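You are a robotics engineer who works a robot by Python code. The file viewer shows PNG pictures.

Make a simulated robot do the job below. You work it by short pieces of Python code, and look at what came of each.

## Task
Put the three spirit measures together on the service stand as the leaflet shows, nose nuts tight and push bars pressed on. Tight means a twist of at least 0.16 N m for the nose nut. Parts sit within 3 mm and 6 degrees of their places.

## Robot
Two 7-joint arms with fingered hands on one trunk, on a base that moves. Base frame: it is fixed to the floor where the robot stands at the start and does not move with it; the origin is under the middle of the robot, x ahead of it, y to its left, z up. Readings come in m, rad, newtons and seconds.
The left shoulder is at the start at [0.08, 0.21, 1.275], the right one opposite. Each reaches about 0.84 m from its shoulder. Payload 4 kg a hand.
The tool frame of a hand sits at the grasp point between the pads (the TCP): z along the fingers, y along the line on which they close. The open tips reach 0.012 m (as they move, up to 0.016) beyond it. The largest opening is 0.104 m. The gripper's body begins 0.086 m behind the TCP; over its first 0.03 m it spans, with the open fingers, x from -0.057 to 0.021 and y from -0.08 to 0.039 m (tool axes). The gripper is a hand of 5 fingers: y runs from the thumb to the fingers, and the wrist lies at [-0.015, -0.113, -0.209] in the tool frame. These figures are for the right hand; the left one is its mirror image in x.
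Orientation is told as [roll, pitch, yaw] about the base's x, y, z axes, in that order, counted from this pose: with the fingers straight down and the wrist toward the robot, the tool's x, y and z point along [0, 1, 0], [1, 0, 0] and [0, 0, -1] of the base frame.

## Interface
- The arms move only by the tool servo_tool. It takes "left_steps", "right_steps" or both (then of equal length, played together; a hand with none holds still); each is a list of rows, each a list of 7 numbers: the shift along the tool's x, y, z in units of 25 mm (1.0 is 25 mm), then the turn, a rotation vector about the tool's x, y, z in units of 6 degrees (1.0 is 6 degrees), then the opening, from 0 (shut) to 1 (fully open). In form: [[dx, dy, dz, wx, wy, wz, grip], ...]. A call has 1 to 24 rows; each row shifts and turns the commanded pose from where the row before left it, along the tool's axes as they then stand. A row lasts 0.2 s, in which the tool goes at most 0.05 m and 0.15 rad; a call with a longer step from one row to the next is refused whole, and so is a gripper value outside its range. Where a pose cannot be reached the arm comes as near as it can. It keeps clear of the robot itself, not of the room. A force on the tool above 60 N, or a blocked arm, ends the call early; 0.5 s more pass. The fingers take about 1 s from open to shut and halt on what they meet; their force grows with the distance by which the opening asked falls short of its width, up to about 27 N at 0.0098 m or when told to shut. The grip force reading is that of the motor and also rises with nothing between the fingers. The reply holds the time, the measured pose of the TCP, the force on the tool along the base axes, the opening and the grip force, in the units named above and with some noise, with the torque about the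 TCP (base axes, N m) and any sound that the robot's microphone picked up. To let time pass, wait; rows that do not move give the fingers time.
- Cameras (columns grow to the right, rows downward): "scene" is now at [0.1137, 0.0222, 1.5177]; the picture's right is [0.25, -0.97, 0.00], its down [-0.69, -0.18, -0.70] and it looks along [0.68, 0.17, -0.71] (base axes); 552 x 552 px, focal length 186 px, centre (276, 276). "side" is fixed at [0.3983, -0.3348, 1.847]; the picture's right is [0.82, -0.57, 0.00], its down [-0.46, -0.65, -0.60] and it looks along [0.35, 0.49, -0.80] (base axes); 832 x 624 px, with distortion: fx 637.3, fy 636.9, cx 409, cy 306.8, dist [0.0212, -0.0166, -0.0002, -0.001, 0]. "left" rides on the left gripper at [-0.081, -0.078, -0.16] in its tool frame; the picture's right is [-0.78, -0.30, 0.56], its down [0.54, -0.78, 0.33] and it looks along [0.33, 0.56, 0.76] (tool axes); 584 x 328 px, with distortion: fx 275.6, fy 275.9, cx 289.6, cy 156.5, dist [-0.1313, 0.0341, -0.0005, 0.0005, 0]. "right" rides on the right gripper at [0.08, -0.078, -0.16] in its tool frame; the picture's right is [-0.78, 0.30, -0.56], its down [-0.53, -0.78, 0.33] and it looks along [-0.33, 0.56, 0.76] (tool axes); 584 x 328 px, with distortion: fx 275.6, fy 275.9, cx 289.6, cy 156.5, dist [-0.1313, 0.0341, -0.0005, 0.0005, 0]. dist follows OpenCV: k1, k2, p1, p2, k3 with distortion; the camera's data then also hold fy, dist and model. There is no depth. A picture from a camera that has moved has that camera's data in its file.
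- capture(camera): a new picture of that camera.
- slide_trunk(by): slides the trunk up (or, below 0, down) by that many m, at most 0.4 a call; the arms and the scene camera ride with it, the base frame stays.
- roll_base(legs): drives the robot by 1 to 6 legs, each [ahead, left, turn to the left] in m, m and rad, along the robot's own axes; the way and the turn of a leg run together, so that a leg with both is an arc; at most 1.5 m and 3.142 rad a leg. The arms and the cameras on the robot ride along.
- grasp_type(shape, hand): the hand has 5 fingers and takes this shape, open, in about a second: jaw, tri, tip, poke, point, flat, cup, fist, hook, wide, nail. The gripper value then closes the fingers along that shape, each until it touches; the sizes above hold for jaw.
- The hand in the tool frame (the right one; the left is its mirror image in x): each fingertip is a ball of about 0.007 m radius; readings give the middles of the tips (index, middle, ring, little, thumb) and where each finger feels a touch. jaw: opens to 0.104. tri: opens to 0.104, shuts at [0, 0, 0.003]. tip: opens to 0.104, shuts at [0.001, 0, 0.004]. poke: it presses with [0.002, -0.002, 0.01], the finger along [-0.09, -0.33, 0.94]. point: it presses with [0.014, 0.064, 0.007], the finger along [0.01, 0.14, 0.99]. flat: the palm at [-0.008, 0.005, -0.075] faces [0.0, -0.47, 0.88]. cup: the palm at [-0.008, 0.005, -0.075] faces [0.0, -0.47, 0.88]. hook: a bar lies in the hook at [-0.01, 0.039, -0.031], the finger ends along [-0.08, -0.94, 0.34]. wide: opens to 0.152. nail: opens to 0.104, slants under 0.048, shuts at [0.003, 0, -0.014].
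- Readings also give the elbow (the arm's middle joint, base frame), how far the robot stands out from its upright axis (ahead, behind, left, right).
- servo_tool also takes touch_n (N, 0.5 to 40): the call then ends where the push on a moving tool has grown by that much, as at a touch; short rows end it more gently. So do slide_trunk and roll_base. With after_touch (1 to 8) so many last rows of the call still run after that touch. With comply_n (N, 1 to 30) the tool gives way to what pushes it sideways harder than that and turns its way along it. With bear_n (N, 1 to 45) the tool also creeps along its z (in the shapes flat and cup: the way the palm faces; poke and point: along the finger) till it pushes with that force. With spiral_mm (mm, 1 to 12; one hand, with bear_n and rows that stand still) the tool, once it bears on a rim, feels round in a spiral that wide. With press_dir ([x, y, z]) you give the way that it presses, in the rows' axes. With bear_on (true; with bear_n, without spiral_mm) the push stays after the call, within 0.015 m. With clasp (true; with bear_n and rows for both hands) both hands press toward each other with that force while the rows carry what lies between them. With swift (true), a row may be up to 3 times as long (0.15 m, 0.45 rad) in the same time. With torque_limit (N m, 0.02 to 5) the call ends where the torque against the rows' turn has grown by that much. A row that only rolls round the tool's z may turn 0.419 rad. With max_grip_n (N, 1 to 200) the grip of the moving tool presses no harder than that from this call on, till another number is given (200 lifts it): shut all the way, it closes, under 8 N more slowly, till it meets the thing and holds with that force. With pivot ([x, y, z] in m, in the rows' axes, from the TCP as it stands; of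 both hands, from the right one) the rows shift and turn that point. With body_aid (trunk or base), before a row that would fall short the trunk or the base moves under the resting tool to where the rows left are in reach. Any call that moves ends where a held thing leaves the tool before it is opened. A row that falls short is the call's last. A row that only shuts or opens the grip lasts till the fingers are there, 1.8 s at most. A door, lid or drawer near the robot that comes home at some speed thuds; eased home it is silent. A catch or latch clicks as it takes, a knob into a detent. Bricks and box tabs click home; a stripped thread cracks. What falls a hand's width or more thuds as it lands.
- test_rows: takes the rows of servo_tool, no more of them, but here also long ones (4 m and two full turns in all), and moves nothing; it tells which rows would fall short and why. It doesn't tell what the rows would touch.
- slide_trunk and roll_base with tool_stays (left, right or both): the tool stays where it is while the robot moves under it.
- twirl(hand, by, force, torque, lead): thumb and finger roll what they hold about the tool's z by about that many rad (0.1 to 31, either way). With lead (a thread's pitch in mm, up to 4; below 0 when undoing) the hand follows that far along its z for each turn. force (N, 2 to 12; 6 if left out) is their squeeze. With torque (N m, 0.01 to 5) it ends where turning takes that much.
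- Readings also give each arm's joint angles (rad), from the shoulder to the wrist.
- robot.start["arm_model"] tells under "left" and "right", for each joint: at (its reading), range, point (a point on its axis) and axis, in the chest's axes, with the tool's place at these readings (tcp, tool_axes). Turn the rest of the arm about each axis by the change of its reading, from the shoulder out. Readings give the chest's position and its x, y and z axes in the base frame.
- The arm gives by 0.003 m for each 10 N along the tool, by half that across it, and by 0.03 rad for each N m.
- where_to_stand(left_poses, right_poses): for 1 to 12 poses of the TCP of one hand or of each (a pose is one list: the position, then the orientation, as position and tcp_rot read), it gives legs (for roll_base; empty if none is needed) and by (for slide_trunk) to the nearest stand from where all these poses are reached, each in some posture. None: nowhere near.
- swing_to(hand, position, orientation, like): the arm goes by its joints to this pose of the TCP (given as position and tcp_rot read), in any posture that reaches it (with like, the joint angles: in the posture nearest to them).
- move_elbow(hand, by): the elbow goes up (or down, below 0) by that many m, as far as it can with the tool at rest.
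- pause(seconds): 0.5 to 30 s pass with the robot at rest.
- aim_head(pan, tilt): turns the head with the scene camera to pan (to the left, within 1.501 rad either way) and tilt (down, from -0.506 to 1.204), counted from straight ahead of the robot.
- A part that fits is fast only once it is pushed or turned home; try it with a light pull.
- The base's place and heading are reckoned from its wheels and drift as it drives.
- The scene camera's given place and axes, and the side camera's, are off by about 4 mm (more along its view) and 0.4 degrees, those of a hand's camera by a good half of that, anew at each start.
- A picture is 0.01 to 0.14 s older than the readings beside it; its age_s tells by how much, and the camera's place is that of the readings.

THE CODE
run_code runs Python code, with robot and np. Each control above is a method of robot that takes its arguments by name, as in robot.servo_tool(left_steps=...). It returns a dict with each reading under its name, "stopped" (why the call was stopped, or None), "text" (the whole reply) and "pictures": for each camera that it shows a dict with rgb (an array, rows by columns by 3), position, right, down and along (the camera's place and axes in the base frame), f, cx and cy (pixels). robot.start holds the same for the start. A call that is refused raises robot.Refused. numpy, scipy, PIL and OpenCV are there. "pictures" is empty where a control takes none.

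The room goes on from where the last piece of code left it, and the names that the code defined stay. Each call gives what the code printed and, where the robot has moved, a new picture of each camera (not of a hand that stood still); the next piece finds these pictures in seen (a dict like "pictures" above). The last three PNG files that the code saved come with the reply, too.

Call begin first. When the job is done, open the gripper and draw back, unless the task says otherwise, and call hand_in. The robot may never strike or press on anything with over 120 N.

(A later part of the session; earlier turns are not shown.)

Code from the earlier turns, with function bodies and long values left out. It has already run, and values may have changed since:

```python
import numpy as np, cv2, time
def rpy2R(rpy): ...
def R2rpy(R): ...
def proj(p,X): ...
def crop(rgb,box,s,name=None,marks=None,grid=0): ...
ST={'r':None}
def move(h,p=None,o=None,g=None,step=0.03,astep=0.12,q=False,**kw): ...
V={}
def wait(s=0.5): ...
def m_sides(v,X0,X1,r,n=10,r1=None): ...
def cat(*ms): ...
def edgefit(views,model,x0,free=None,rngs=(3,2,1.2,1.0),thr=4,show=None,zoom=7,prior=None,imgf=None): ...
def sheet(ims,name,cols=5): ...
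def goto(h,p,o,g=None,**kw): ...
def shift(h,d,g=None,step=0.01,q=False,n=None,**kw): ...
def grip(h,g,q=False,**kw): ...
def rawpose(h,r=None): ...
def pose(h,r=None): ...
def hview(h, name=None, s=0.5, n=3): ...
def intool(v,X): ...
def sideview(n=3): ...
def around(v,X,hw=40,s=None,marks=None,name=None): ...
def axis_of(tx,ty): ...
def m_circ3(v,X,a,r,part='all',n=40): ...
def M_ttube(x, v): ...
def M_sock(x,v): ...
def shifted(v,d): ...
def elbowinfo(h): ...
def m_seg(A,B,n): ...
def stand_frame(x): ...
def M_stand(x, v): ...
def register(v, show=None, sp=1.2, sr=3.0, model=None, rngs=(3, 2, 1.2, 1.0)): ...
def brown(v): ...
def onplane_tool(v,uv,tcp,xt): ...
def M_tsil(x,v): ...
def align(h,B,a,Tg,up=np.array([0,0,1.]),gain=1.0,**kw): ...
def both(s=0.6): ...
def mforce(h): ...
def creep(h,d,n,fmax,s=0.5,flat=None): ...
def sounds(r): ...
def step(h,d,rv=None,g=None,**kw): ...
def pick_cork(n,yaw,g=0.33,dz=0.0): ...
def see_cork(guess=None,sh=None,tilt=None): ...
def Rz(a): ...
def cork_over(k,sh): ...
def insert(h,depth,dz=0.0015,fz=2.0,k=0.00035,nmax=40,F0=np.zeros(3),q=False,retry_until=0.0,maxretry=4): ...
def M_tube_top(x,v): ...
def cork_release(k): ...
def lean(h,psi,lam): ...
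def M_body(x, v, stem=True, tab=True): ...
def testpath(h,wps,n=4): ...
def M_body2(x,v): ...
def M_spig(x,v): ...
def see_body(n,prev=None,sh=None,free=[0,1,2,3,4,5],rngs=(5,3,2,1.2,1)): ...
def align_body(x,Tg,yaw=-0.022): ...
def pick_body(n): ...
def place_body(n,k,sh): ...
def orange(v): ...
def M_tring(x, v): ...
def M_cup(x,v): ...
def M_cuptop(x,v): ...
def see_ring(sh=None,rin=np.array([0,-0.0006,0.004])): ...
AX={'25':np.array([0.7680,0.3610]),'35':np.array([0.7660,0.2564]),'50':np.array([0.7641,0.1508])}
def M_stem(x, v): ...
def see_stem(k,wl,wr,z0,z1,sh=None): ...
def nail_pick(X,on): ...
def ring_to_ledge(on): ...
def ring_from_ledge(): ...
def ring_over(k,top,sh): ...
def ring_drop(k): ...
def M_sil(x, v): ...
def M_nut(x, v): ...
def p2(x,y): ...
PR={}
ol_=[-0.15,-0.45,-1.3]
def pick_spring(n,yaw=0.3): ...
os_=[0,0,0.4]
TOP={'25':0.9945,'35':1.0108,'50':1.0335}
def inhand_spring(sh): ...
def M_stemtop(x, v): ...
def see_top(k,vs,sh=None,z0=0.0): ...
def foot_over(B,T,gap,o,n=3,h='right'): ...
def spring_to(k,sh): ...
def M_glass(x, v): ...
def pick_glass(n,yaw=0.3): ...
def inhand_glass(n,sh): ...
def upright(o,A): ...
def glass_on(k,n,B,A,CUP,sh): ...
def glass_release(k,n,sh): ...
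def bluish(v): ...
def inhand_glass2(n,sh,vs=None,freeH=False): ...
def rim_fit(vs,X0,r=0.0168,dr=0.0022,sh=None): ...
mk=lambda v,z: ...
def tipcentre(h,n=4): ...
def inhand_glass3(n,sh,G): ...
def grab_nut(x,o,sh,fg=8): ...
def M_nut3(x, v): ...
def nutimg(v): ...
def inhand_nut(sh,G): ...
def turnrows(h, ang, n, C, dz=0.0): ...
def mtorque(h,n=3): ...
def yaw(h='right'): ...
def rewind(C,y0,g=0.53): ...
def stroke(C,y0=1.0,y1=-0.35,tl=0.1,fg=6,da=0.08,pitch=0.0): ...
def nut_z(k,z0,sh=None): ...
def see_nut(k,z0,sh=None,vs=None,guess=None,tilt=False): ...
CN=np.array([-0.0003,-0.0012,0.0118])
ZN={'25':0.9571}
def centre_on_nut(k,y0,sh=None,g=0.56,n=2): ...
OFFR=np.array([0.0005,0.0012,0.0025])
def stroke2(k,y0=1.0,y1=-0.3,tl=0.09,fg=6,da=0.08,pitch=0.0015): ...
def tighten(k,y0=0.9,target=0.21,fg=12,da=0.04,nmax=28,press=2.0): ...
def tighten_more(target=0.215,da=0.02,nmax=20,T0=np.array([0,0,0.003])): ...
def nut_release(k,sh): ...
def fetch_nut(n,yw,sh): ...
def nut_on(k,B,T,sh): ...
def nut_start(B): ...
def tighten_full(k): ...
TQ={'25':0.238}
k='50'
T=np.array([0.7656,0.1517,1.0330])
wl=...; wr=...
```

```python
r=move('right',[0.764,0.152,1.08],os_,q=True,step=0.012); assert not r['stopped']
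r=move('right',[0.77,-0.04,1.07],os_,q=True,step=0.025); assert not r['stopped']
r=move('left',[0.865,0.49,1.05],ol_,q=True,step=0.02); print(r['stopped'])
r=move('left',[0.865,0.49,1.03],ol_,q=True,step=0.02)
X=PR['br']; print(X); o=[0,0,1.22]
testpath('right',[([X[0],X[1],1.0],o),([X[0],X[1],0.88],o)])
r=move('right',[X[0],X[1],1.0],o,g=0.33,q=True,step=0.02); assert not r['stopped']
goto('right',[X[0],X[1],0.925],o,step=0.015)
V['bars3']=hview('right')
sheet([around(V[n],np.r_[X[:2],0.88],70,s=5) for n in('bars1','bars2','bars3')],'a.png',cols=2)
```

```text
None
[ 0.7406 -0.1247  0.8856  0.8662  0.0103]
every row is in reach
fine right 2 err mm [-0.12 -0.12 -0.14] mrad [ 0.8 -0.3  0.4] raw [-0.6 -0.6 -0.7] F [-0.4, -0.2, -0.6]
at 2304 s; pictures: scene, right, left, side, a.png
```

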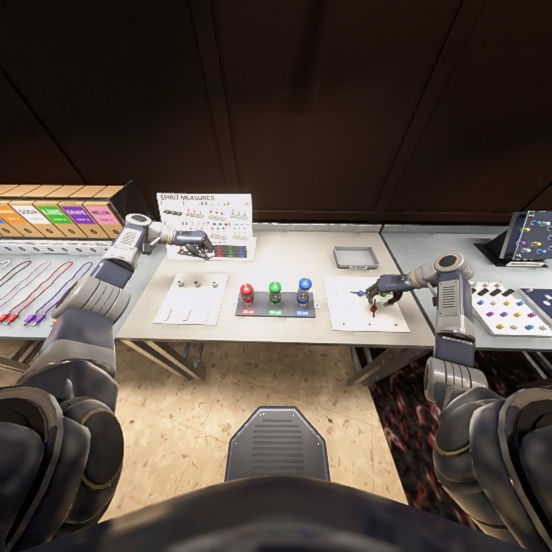

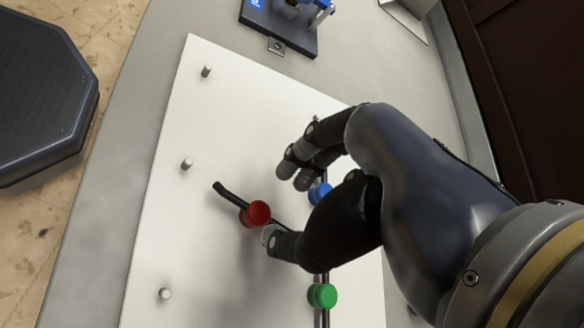

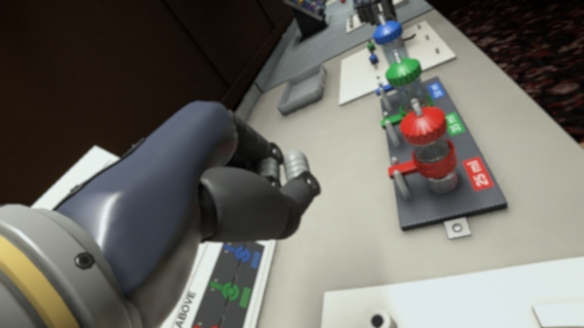

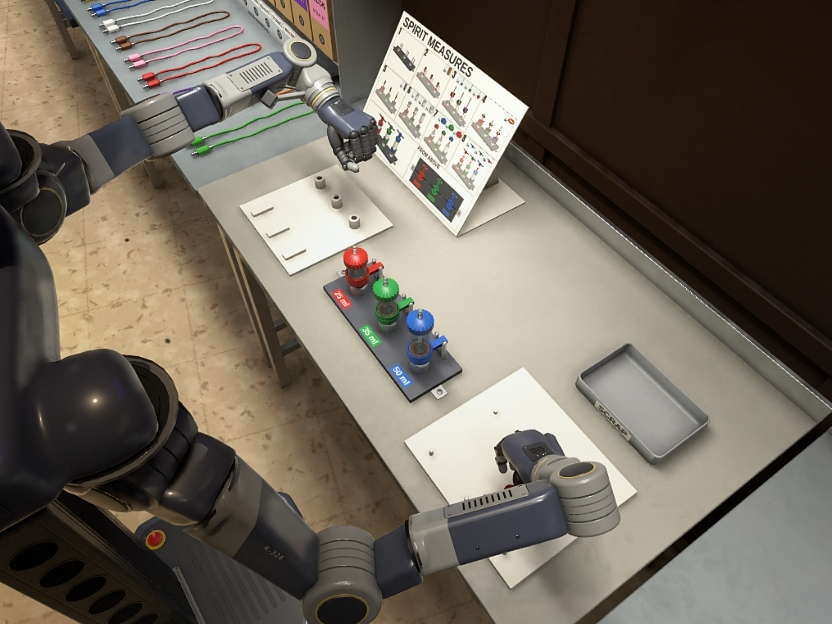

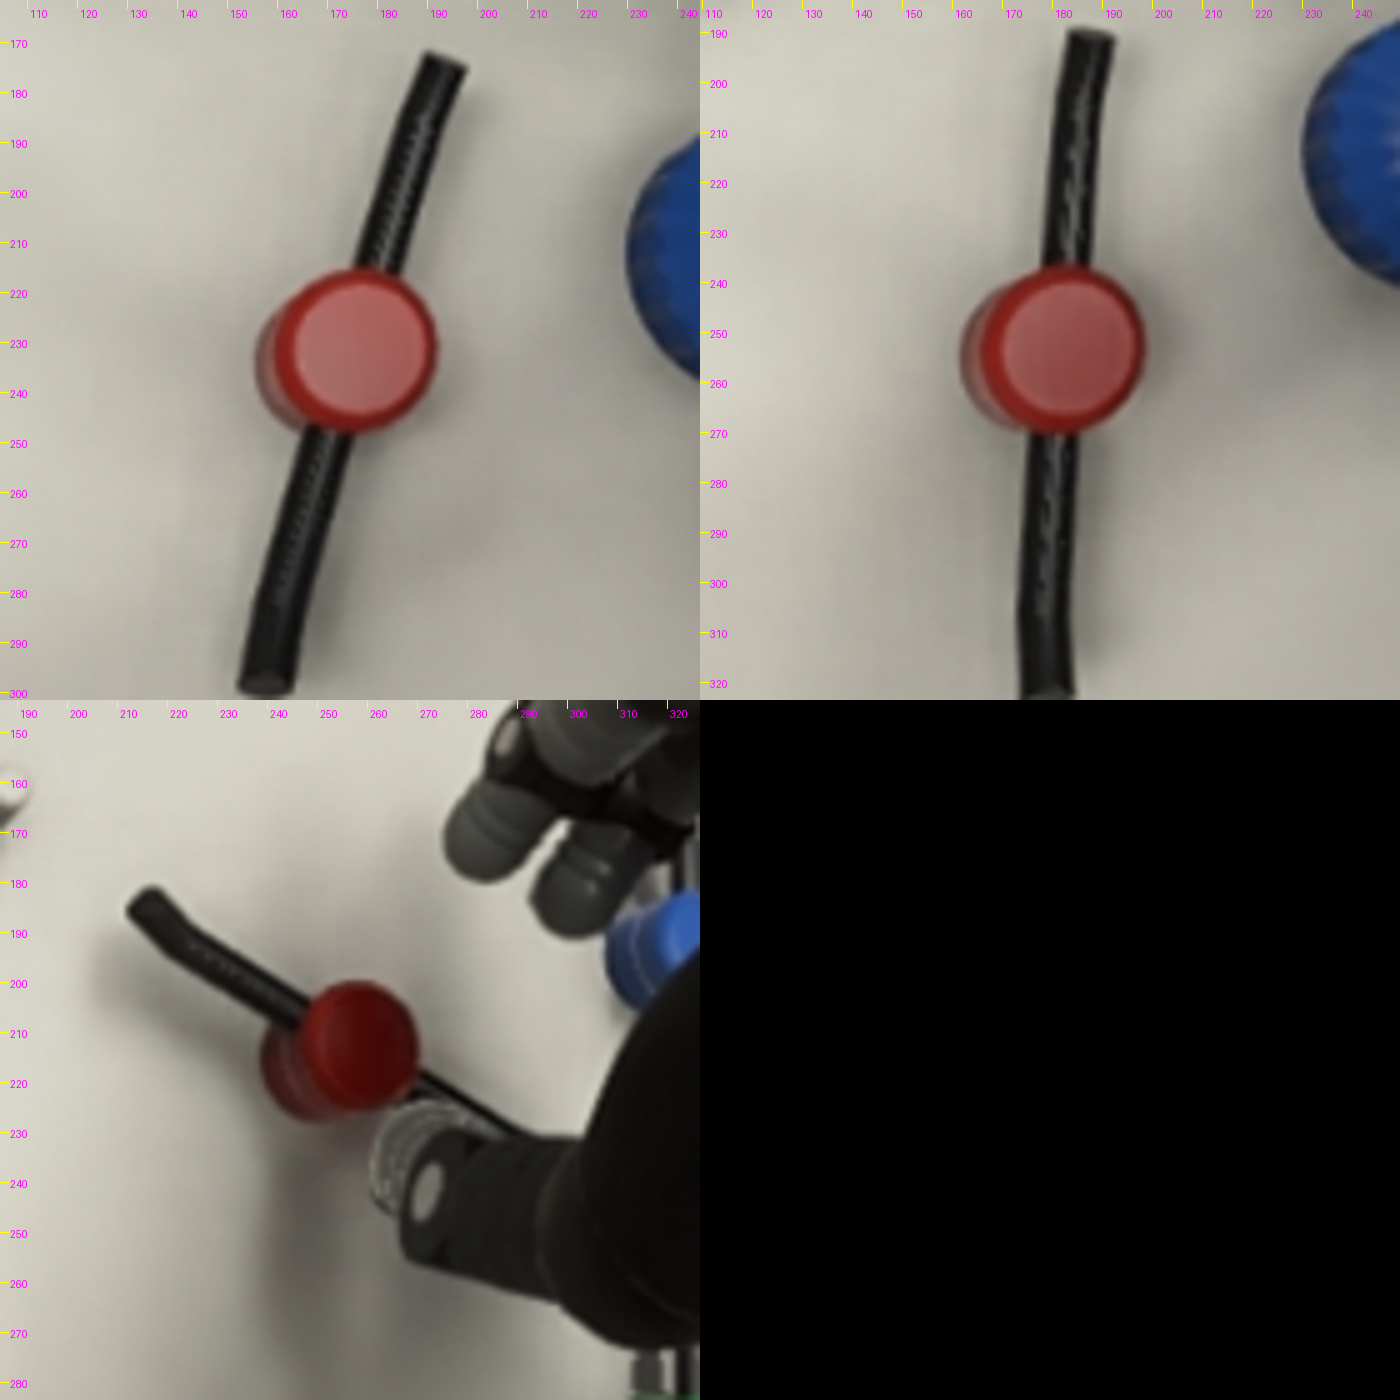

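```python
def M_bar(x,v,ends=(1,-1),hub=True): # bottom xyz, tilt/10 x2, yaw/10, r, h, barh, barr
    b=np.array(x[:3]);a=axis_of(x[3]*10,x[4]*10)
    u=np.array([np.cos(x[5]*10),np.sin(x[5]*10),0]);u-=a*(u@a);u/=np.linalg.norm(u)
    ms=[]
    if hub: ms+=[m_circ3(v,b+a*x[7],a,x[6],'back'),m_sides(v,b,b+a*x[7],x[6],n=3),m_circ3(v,b,a,x[6],'front')]
    for s in ends: ms.append(m_sides(v,b+a*x[8]+s*u*0.014,b+a*x[8]+s*u*0.037,x[9],n=10))
    return cat(*ms)
sh=[]
vs=[V['bars1'],V['bars2'],V['bars3']]
def Mb(x,v): return M_bar(x,v,ends=(-1,) if v is V['bars3'] else (1,-1))
x,e=edgefit(vs,Mb,[0.7406,-0.1247,0.8685,0,0,-0.035,0.0103,0.017,0.012,0.003],free=[0,1,5,6,7,8,9],show=sh,rngs=(5,4,3,2,1.2,1)); print(x,e)
BAR=x[6:].copy(); xbr=x.copy()
sheet(sh,'a.png')
for nm,yy in(('bb_',1.57),('bg',1.57)):
    s2=[]; X=PR[nm]
    xx,e=edgefit(vs[:2],M_bar,[X[0],X[1],0.8685,0,0,yy/10,*BAR],free=[0,1,5],show=sh,rngs=(5,4,3,2,1.2,1)); print(nm,xx[:6],e); PR[nm+'f']=xx
sheet(sh,'a.png',cols=4)
```

```text
[ 0.7406 -0.1247  0.8685  0.      0.     -0.0388  0.011   0.0163  0.0134  0.0033] 0.33
bb_ [ 0.8145 -0.0953  0.8685  0.      0.      0.1546] 0.27
bg [ 0.8122 -0.1908  0.8685  0.      0.      0.1546] 0.26
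at 2304 s; pictures: a.png
```

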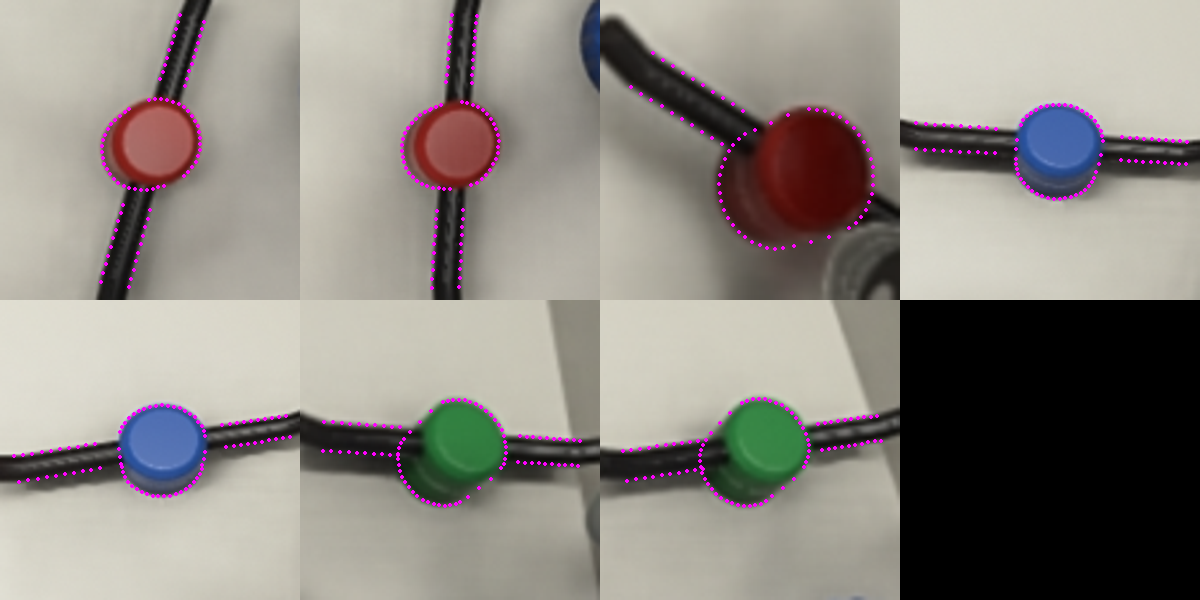

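```python
def grab_bar(x,sh,fg=10):
    psi=(x[5]*10-np.pi/2); psi=(psi+np.pi/2)%np.pi-np.pi/2
    o=[0,0,psi]; R=rpy2R(o)
    goto('right',[x[0],x[1],0.915],o,g=0.33,step=0.01)
    v=hview('right'); s=1 if np.array([np.cos(x[5]*10),np.sin(x[5]*10),0])@R[:,0]>0 else -1
    Mb=lambda x,v:M_bar(x,v,ends=(s,))
    x,e=edgefit([v],Mb,x,free=[0,1,5],show=sh,rngs=(4,3,2,1.2)); print(x[:6],e,'psi',psi)
    tgt=np.array([x[0],x[1],0.8812])-R@[0.0002,-0.0005,0]
    r=move('right',tgt+[0,0,0.004],o,step=0.005,touch_n=3,q=True); assert not r['stopped'],r['stopped']
    v1=hview('right')
    x,e=edgefit([v1],Mb,x,free=[0,1,5],show=sh,rngs=(3,2,1.2)); t=intool(v1,[x[0],x[1],0.8775]); print('in tool',t*1000,'yaw',x[5]*10,e)
    d=pose('right')[1]@(np.r_[t[:2],0]-[0.0002,-0.0005,0]); d[2]=0
    if 0.0005<np.linalg.norm(d)<0.003: shift('right',d*0.8,q=True)
    creep('right',[0,0,-(t[2]-0.0037)/4],4,1.5)
    if mforce('right')[2]>1.0: step('right',[0,0,0.001])
    grip('right',0.0,max_grip_n=fg)
    for i in range(3):
        r=shift('right',[0,0,0.006],step=0.002,q=True); wait(0.5); F=mforce('right'); print(F,ST['r']['right_grip_width']); assert np.linalg.norm(F)<3
    shift('right',[0,0,0.02],step=0.008,q=True)
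    v3=hview('right'); sh+=[crop(v,(220,140,350,270),2.3) for v in(v1,v3)]
    return o
sh=[]; o=grab_bar(xbr,sh); G=tipcentre('right'); sheet(sh,'a.png')
```

```text
fine right 1 err mm [-0.08  0.13  0.03] mrad [0.3 0.6 0.8] raw [-0.6  0.9  0.2] F [-0.8, 0.4, -0.3]
[ 0.7397 -0.1239  0.8685  0.      0.     -0.0386] 0.22 psi 1.1825913077504824
in tool [ 0.5999 -0.2558  7.7724] yaw -0.3834064544545145 0.23
0 raw [ 0.741  -0.1227  0.8844] F [0.16 0.08 0.11] T [-0.03, -0.01, 0.05] w 0.0353 [] 
1 raw [ 0.7425 -0.124   0.8839] F [-0.06 -0.07  0.04] T [0.0, 0.01, -0.01] w 0.0353 [] 
2 raw [ 0.7406 -0.123   0.8813] F [ 0.26 -0.17 -0.32] T [0.01, 0.01, 0.01] w 0.0353 [] 
3 raw [ 0.7406 -0.123   0.8813] F [ 0.13 -0.12 -0.15] T [0.01, 0.02, 0.01] w 0.0353 [] 
right t 2314.0 p [0.7406, -0.1229, 0.8815] rot [-0.005, 0.0, 1.177] F [0.2, -0.4, 0.8] T [0.04, -0.01, 0.05] w 0.0156 gf 4.6 stop None
    right joints allow a turn about the tool's z of: [4.538, -1.571] | right_mean force: [-0.13, -0.06, -0.01] | right_touch: [[0.0049, 0.0078, 0.0029], [-0.0057, 0.008, 0.0031], -, -, [-0.0008, -0.013, 0.0029]]
   tips [[8.3, 12.1, 4.1], [-9.3, 13.1, 3.5], [-25.3, -6.7, -55.2], [-36.4, -7.7, -62.4], [0.3, -18.9, 3.3]]
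[ 0.18 -0.04  0.1 ] 0.014
[ 0.15 -0.62  0.03] 0.0141
[ 0.57 -0.16 -0.38] 0.0141
tips [[9.0, 12.4, 4.5], [-9.3, 13.1, 3.5], [0.0, -15.8, 3.0]] centre [-0.6 -0.1 15.8]
at 2322 s; pictures: scene, right, side, a.png
```

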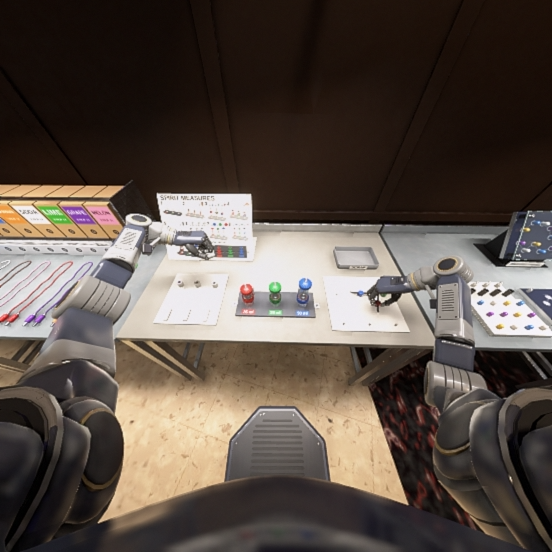

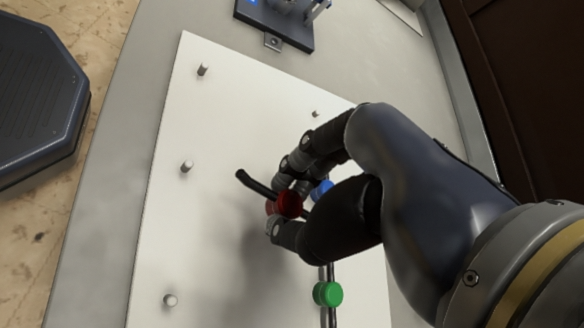

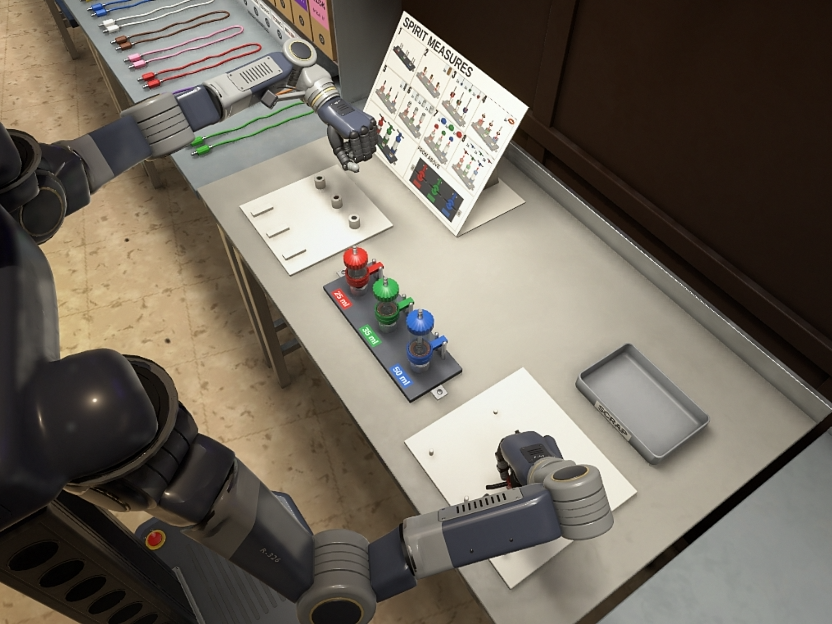

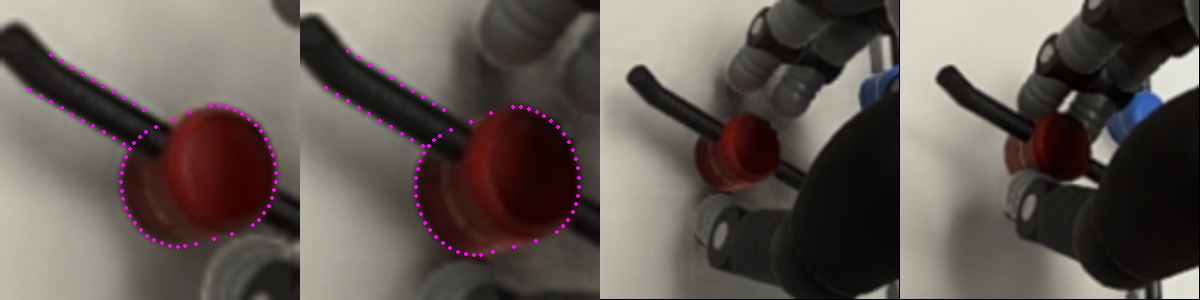

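```python
k='25'; ob_=[0,0,-0.022]
r=move('right',[0.75,-0.12,1.0],o,q=True,step=0.02); assert not r['stopped']
r=move('right',[0.83,-0.02,1.075],ob_,q=True,step=0.02); assert not r['stopped']
r=move('right',[0.84,AX[k][1]-0.02,1.075],ob_,q=True,step=0.02); assert not r['stopped']
r=move('right',[0.84,AX[k][1]-0.02,1.0],ob_,q=True,step=0.015,touch_n=4); assert not r['stopped']
wl,wr=both(); p,R=wr['tcp']; b=p+R@[0,0,0.0127]
x0=np.array([*b,0,0,(np.pi/2-0.022)/10,*BAR])
sheet([around(v,b+[0,0,0.01],60,s=6,marks=proj(v,M_bar(x0,v)[0])) for v in(wl,wr)],'a.png')
```

```text
at 2336 s; pictures: scene, right, side, a.png
```

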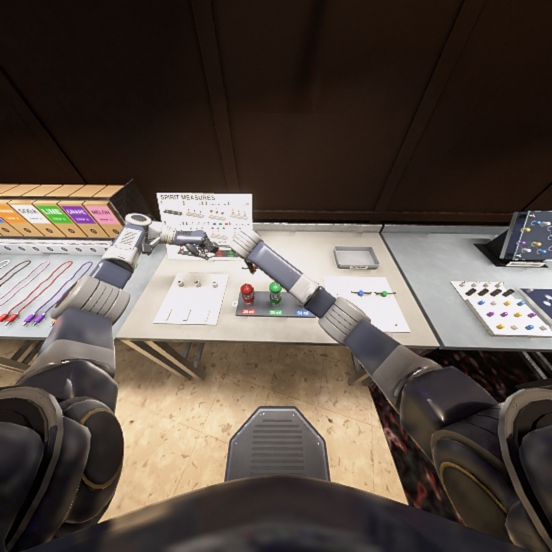

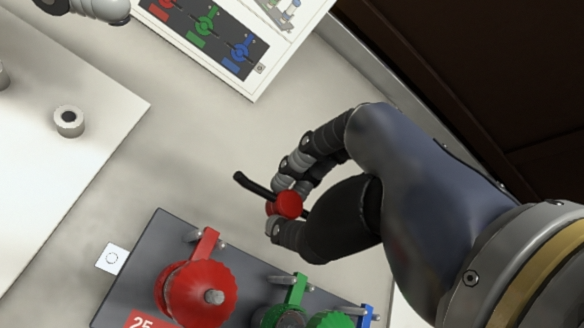

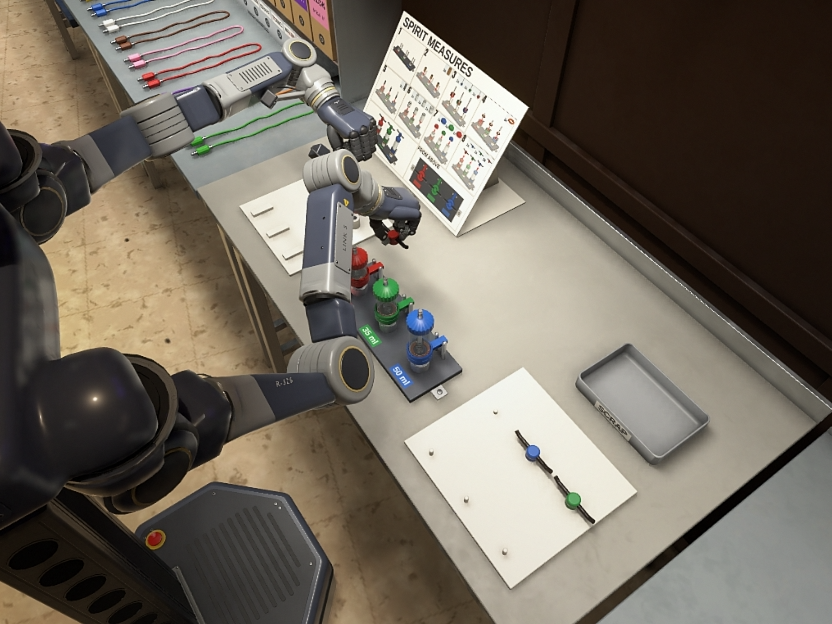

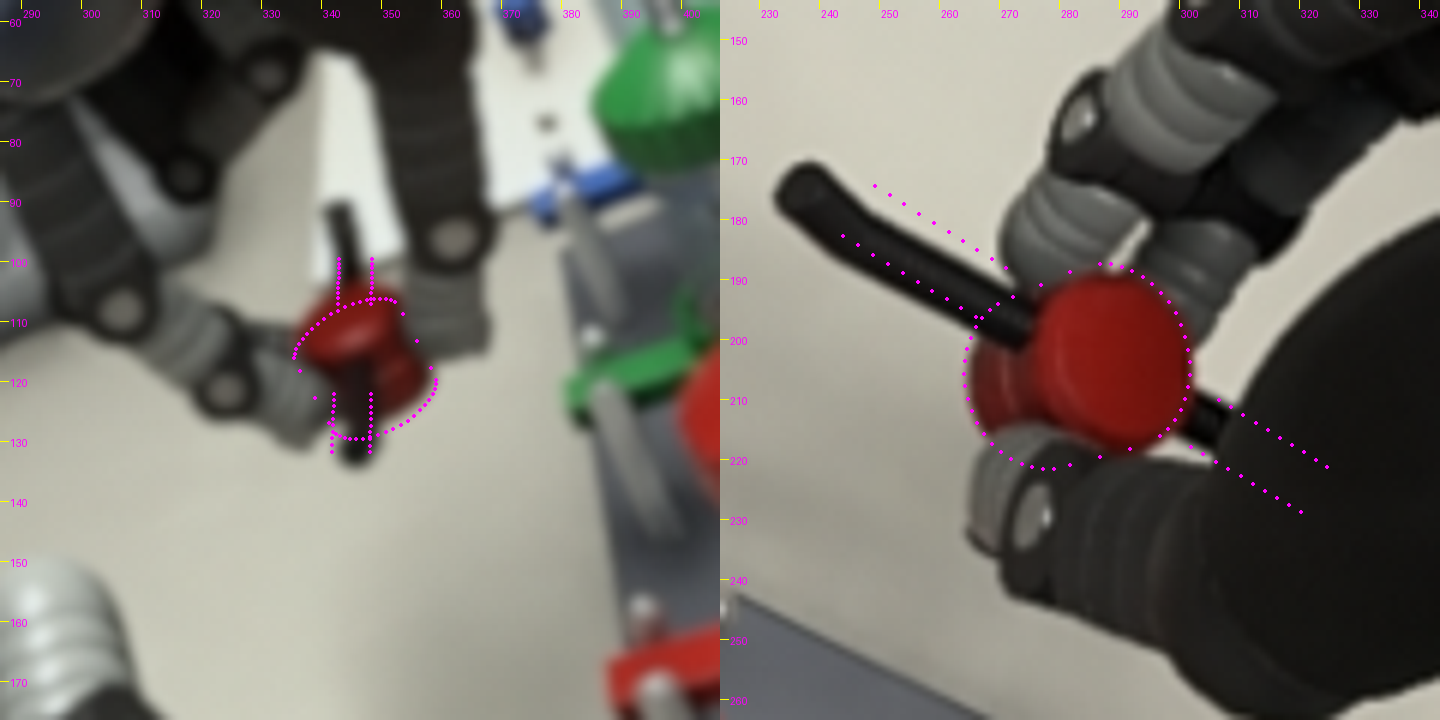

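```python
def inhand_bar(sh,G,vs=None,x0=None):
    wl,wr=vs or both(); p,R=wr['tcp']; b=p+R@np.r_[0.0002,G[1],0.012]; a=-R[:,2]
    yw=np.arctan2(R[1,0],R[0,0])
    def pr(x):
        a=axis_of(x[3]*10,x[4]*10); g=intool(wr,x[:3]+a*0.009); at=R.T@a
        return np.r_[(g-[0.0002,G[1],0.0037])*1000/np.array([1.0,1.0,1.5]),at[:2]/0.04]
    def M(x,v):
        b=np.array(x[:3]);a=axis_of(x[3]*10,x[4]*10)
        u=np.array([np.cos(x[5]*10),np.sin(x[5]*10),0]);u-=a*(u@a);u/=np.linalg.norm(u)
        ms=[m_circ3(v,b+a*x[7],a,x[6]-0.0003,'back'),m_sides(v,b,b+a*x[7],x[6]-0.0003,n=3),m_circ3(v,b,a,x[6]-0.0003,'front')]
        c=b+a*x[8]
        if v['cam']=='right': ms+=[m_sides(v,c+u*0.02,c+u*0.037,0.003,n=12),m_sides(v,c-u*0.016,c-u*0.022,0.003,n=3)]
        else: ms+=[m_sides(v,c+u*0.028,c+u*0.04,0.003,n=3),m_sides(v,c-u*0.024,c-u*0.037,0.003,n=5)]
        return cat(*ms)
    x,e=edgefit([wl,wr],M,[*b,a[0]/10,a[1]/10,yw/10,*BAR] if x0 is None else x0,free=[0,1,2,3,4,5],show=sh,rngs=(4,3,2,1.5,1.2),prior=pr,thr=8,imgf=nutimg)
    B=intool(wr,x[:3]); a=axis_of(x[3]*10,x[4]*10); A=R.T@a; U=R.T@np.array([np.cos(x[5]*10),np.sin(x[5]*10),0])
    print('hub bottom in tool',B*1000,'axis',A,'bar dir in tool deg %.1f'%np.degrees(np.arctan2(U[1],U[0])),'world yaw-90 deg %.1f'%(np.degrees(x[5]*10)-90),e,wl['reg'],wr['reg'])
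    return B,A,U,wl,wr
sh=[]; B,A,U,wl,wr=inhand_bar(sh,G)
r=move('right',[0.83,AX[k][1]-0.0,1.0],[0,0,0.35],q=True,step=0.015,touch_n=4); assert not r['stopped']
B2,A2,U2,wl,wr=inhand_bar(sh,G)
def see_stub(k,vs,sh=None):
    zt=TOP[k]
    def M(x,v):
        t=np.array(x[:3]); a=np.array([0,0,1.])
        return cat(m_sides(v,t-a*0.014,t,0.0036,n=12),m_circ3(v,t,a,0.0036,'back',n=20))
    x0=[AX[k][0],AX[k][1]+0.0012,zt]
    x,e=edgefit(vs,M,x0,show=sh,rngs=(3,2,1.2,1),prior=lambda x:np.array([(x[2]-zt)*1000/1.0]),imgf=nutimg); 
    xn,en,_,_=see_nut(k,ZN[k],sh,vs=vs)
    print('stem top',x,e,'nut',xn[:3],en); return x,xn[:3]
Tt,Xn=see_stub(k,[wl,wr],sh)
sheet(sh,'a.png',cols=4)
```

```text
hub bottom in tool [ 0.5151 -1.0105  9.8901] axis [-0.001  -0.056  -0.9984] bar dir in tool deg -4.0 world yaw-90 deg 2.7 0.46 (array([-0.1,  2. ,  0.6, -3.3, -0.4, -0.4]), 0.31) (array([ 0.9, -1. , -2.8, -3. , -1.1, -0. ]), 0.18)
hub bottom in tool [-0.4115  0.0916 11.7258] axis [ 0.0259 -0.0824 -0.9963] bar dir in tool deg -3.1 world yaw-90 deg 23.2 0.39 (array([-0. ,  2. ,  0.7, -3.3, -0.1, -0.5]), 0.32) (array([ 0.5, -0.6, -1. , -0.1, -1.3, -1.1]), 0.21)
stem top [0.768  0.3623 0.9962] 0.37 nut [0.7682 0.3617 0.9571] 0.52
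at 2338 s; pictures: scene, right, side, a.png
```

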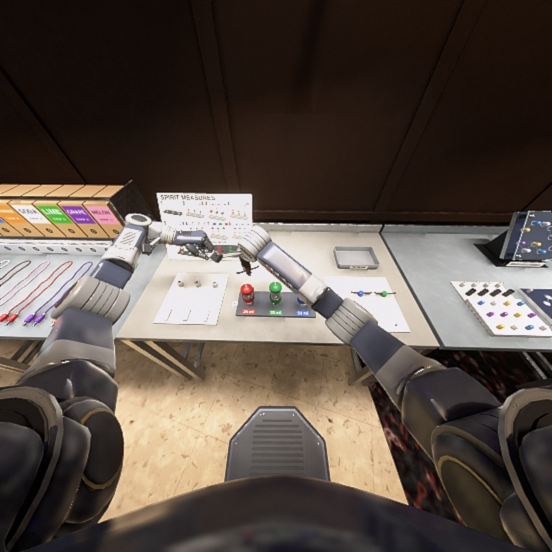

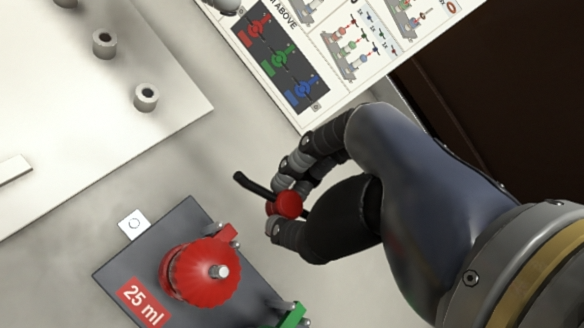

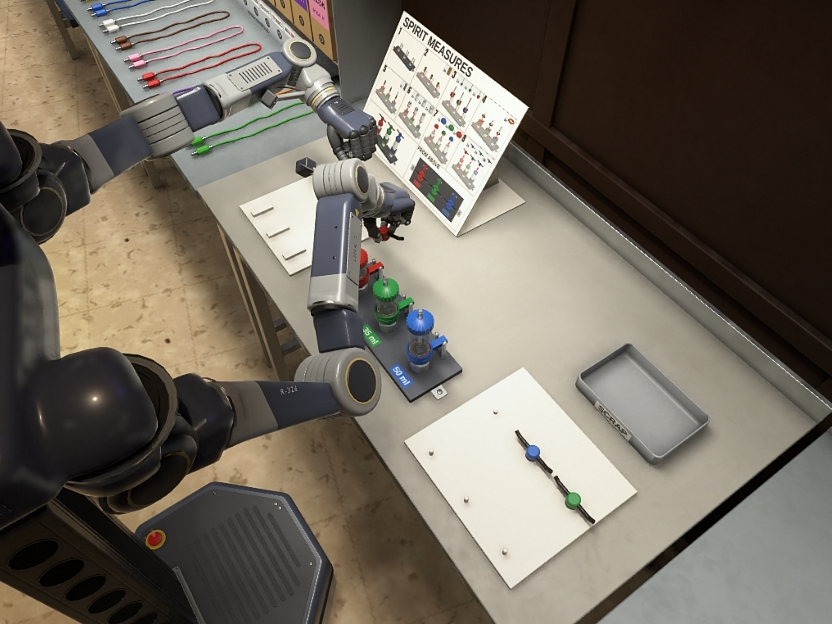

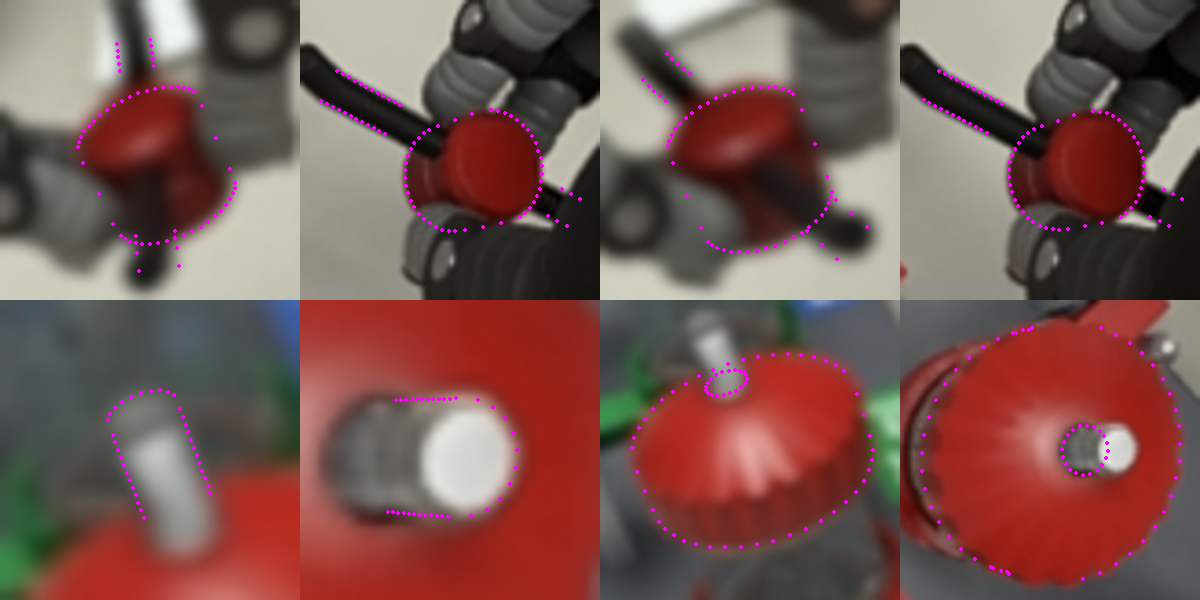

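```python
def bar_R(A,U,yw=-0.021):
    A=A/np.linalg.norm(A); U=U-A*(U@A); U/=np.linalg.norm(U)
    Mt=np.stack([U,np.cross(A,U),A],1); u=np.array([-np.sin(yw),np.cos(yw),0]); z=np.array([0,0,1.])
    return np.stack([u,np.cross(z,u),z],1)@Mt.T
def bar_on(k,B,A,U,T,sh):
    Rb=bar_R(A,U); print('rpy',R2rpy(Rb)); p=pose('right')[0]
    r=move('right',[p[0],p[1],T[2]+0.05],None,q=True,step=0.015)
    r=move('right',[T[0],T[1],T[2]+0.05],Rb,q=True,step=0.015); assert not r['stopped']
    w=foot_over(B,T,0.003,Rb)
    wl,wr=both(); sh+=[around(v,T+[0,0,0.005],35,s=6) for v in(wl,wr)]
    res=insert('right',0.02,dz=0.001,fz=2.0,F0=np.array([0,0,-0.15])); print(res)
    wl,wr=both(); p,R=wr['tcp']; b=p+R@B; print('hub bottom',b,'depth',(T[2]-b[2])*1000,mforce('right'))
    sh+=[around(v,T+[0,0,0.005],35,s=6) for v in(wl,wr)]
    return b
Bb=np.array([0.0,-0.0003,0.0112]); Ab=np.array([0.005,-0.055,-1]); Ub=np.array([np.cos(np.radians(-3.5)),np.sin(np.radians(-3.5)),0])
T=np.array([0.7681,0.3620,0.9958])
sh=[]; b=bar_on(k,Bb,Ab,Ub,T,sh); sheet(sh,'a.png',cols=4)
```

```text
rpy [ 0.005   0.0549 -0.0817]
  off [-0.2  1.3  0.1] (array([-0.1, -1.1, -1.9, -2.6, -2.6, -1.3]), 0.23)
  off [-0.6  0.3  0.7] (array([ 0.1, -1.2, -2.1, -1.1, -1.2, -0.5]), 0.24)
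  off [-0.1  0.1 -0.3] (array([-0. , -1.2, -1.8, -1.6, -0.8, -0.4]), 0.24)
0 done 0.0 z 1.0123 F [-0.2 -0.1  0.3]
1 done 1.0 z 1.0115 F [ 0.1 -0.1 -0. ]
2 done 2.0 z 1.0113 F [-0.3  0.1 -0.2]
3 done 3.0 z 1.0101 F [-0.1 -0.5  0.4]
4 done 4.0 z 1.0093 F [-0.4  0.   0. ]
5 done 5.0 z 1.0082 F [-0.4  0.4 -0.1]
6 done 6.0 z 1.0070 F [0.2 0.2 0.4]
7 done 7.0 z 1.0067 F [ 0.5 -0.1  0.1]
8 done 8.0 z 1.0052 F [ 0.3 -0.   0.4]
9 done 9.0 z 1.0042 F [-0.1  0.2  0.2]
10 done 10.0 z 1.0026 F [-0.5 -0.5  0.4]
11 done 11.0 z 1.0019 F [ 0.2  0.1 -0. ]
12 done 12.0 z 1.0009 F [-0.   0.2 -0.3]
13 done 13.0 z 1.0001 F [-0.4 -0.3 -0.1]
14 done 14.0 z 0.9991 F [ 0.3  0.5 -0.1]
15 done 15.0 z 0.9979 F [ 0.3 -0.1  2. ]
('force', 0.015000000000000006)
hub bottom [0.7675 0.3626 0.9853] depth 10.528000571547347 [-0.25 -0.04  1.87]
at 2363 s; pictures: scene, right, side, a.png
```

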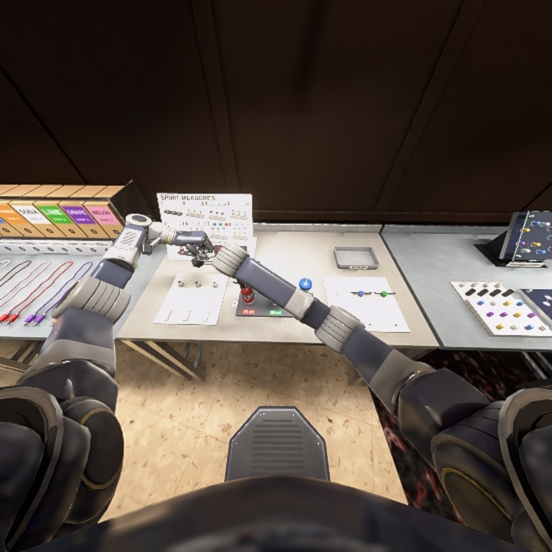

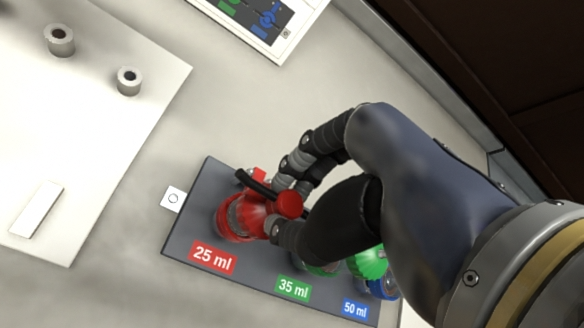

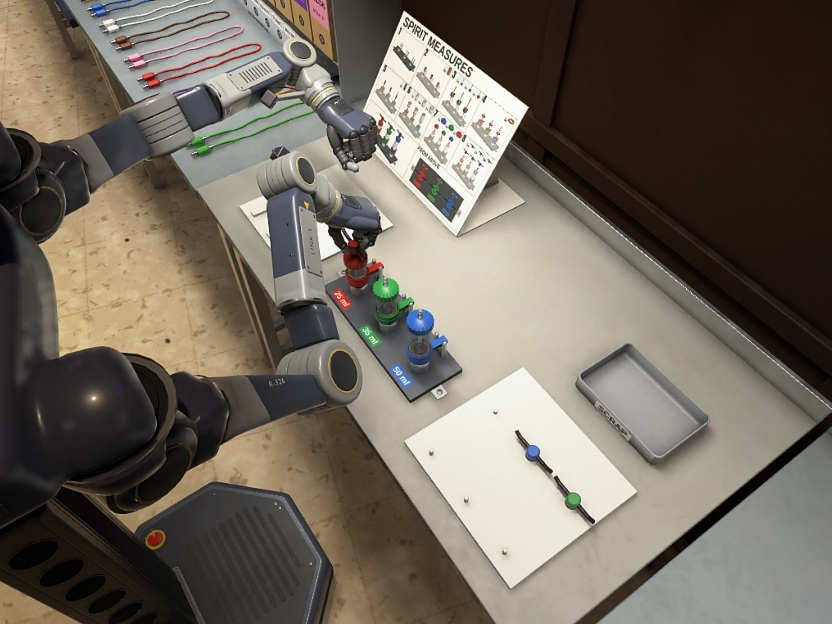

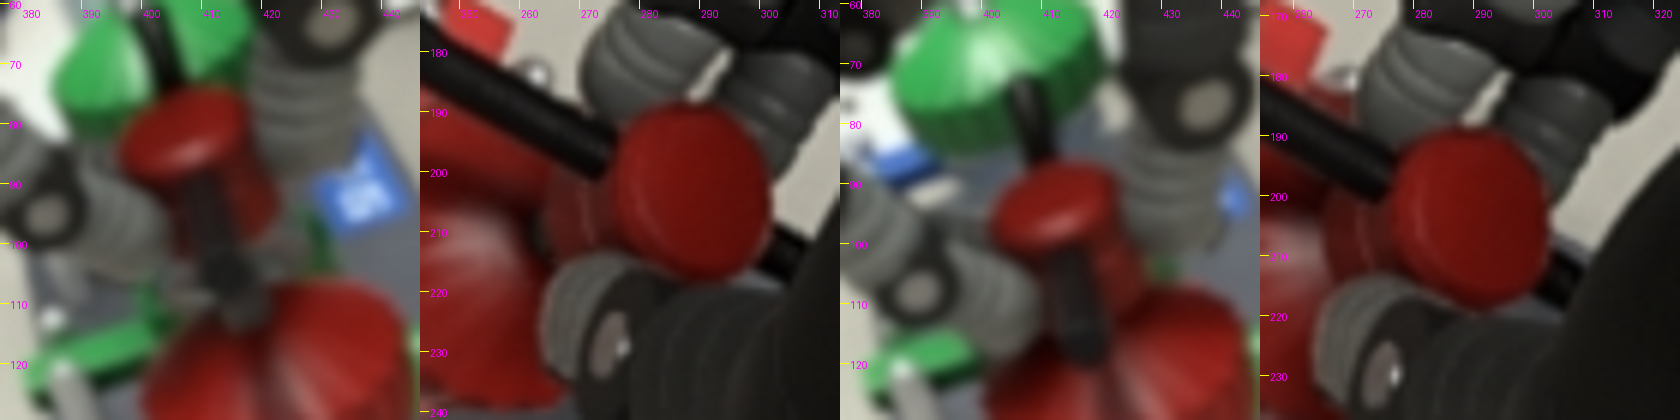

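```python
sh=[]
def bar_now(sh,B,vs=None):
    wl,wr=vs or both(); p,R=wr['tcp']; b=p+R@B
    x0=np.array([*b,0,0,(np.pi/2-0.021)/10,*BAR])
    def M(x,v):
        b=np.array(x[:3]);a=np.array([0,0,1.]);u=np.array([np.cos(x[5]*10),np.sin(x[5]*10),0]);c=b+a*x[8]
        if v['cam']=='right': return cat(m_circ3(v,b+a*x[7],a,x[6]-0.0003,'back'),m_sides(v,c+u*0.016,c+u*0.037,0.003,n=12),m_sides(v,c-u*0.016,c-u*0.022,0.003,n=3))
        return cat(m_circ3(v,b+a*x[7],a,x[6]-0.0003,'back'),m_sides(v,c-u*0.022,c-u*0.037,0.003,n=5))
    x,e=edgefit([wl,wr],M,x0,free=[0,1,2,5],show=sh,rngs=(3,2,1.5,1.2),thr=8,imgf=nutimg)
    print('bar',x[:3],'yaw err deg %.1f'%np.degrees(x[5]*10-np.pi/2+0.021),e,'in tool',intool(wr,x[:3])*1000); return x
x=bar_now(sh,Bb)
r=grip('right',0.0,max_grip_n=22); wait(0.5); print(mforce('right'))
def press(nmax,fmax,dz=0.0007):
    for i in range(nmax):
        r=step('right',[0,0,-dz]); r2=wait(0.5); F=mforce('right'); s=sounds(r)+sounds(r2)
        print(i,'z %.4f'%rawpose('right')[0][2],'F',F.round(1),'T',r2['right_wrist_torque'],'w',r2['right_grip_width'],'touch z',r2.get('right_touch'),s)
        if F[2]>fmax or s or r['stopped'] or np.linalg.norm(F[:2])>5: break
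press(8,12)
x=bar_now(sh,Bb); sheet(sh,'a.png',cols=4)
```

```text
bar [0.7667 0.3626 0.987 ] yaw err deg -1.2 0.56 in tool [-0.0216 -1.0152  9.5137]
right t 2364.2 p [0.7693, 0.3637, 0.9981] rot [0.003, 0.056, -0.086] F [-0.5, 0.3, 2.0] T [-0.02, -0.07, -0.07] w 0.0135 gf 20.8 stop None
    right joints allow a turn about the tool's z of: [1.222, -2.269] | heard: snap | right_mean force: [0.41, -0.09, 2.08] | right_touch: [[0.0066, 0.0063, 0.0032], [-0.0065, 0.0084, 0.0047], -, -, [-0.0013, -0.0106, 0.0016]]
   tips [[9.0, 11.5, 3.3], [-9.4, 12.5, 2.4], [-25.2, -3.6, -64.8], [-37.6, -4.4, -69.7], [0.9, -16.3, 2.9]]
[ 0.63 -0.18  2.31]
0 z 0.9984 F [0.2 0.2 3.2] T [0.02, -0.07, 0.02] w 0.0121 touch z [[0.0062, 0.007, 0.0037], [-0.0071, 0.0086, 0.0055], None, None, [-0.0007, -0.0107, 0.0015]] []
1 z 0.9984 F [0.3 0.2 3.6] T [0.0, -0.07, 0.0] w 0.0121 touch z [[0.0058, 0.0062, 0.0038], [-0.007, 0.0091, 0.0051], None, None, [-0.0011, -0.0104, 0.0014]] []
2 z 0.9981 F [ 0.3 -0.4  5.4] T [0.0, -0.08, -0.02] w 0.0124 touch z [[0.0059, 0.0075, 0.0043], [-0.0064, 0.0093, 0.0052], None, None, [-0.0014, -0.0107, 0.0024]] []
3 z 0.9981 F [ 0.6 -0.   5.4] T [-0.03, -0.04, -0.01] w 0.0125 touch z [[0.0064, 0.0071, 0.0038], [-0.0075, 0.0091, 0.0055], None, None, [-0.0011, -0.011, 0.0015]] []
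4 z 0.9972 F [ 1.  -0.5  7. ] T [-0.02, -0.07, 0.03] w 0.0126 touch z [[0.0059, 0.0068, 0.0025], [-0.0069, 0.0093, 0.0059], None, None, [-0.0021, -0.0104, 0.0019]] []
5 z 0.9980 F [ 0.8 -0.5  8.3] T [-0.04, -0.09, -0.02] w 0.0129 touch z [[0.0051, 0.0072, 0.0026], [-0.007, 0.0092, 0.0059], None, None, [-0.0015, -0.0108, 0.0023]] []
6 z 0.9980 F [ 0.6 -0.2  8.8] T [-0.05, -0.06, 0.0] w 0.0129 touch z [[0.0058, 0.0074, 0.0027], [-0.0065, 0.0097, 0.0061], None, None, [-0.0018, -0.0113, 0.0023]] []
7 z 0.9971 F [ 0.4 -0.8 10.3] T [-0.11, -0.11, -0.08] w 0.013 touch z [[0.0059, 0.0074, 0.0026], [-0.0065, 0.0085, 0.0053], None, None, [-0.0017, -0.0112, 0.002]] []
bar [0.7692 0.3621 0.9876] yaw err deg 0.5 0.56 in tool [-0.3001 -1.3888  6.5552]
at 2372 s; pictures: scene, right, side, a.png
```

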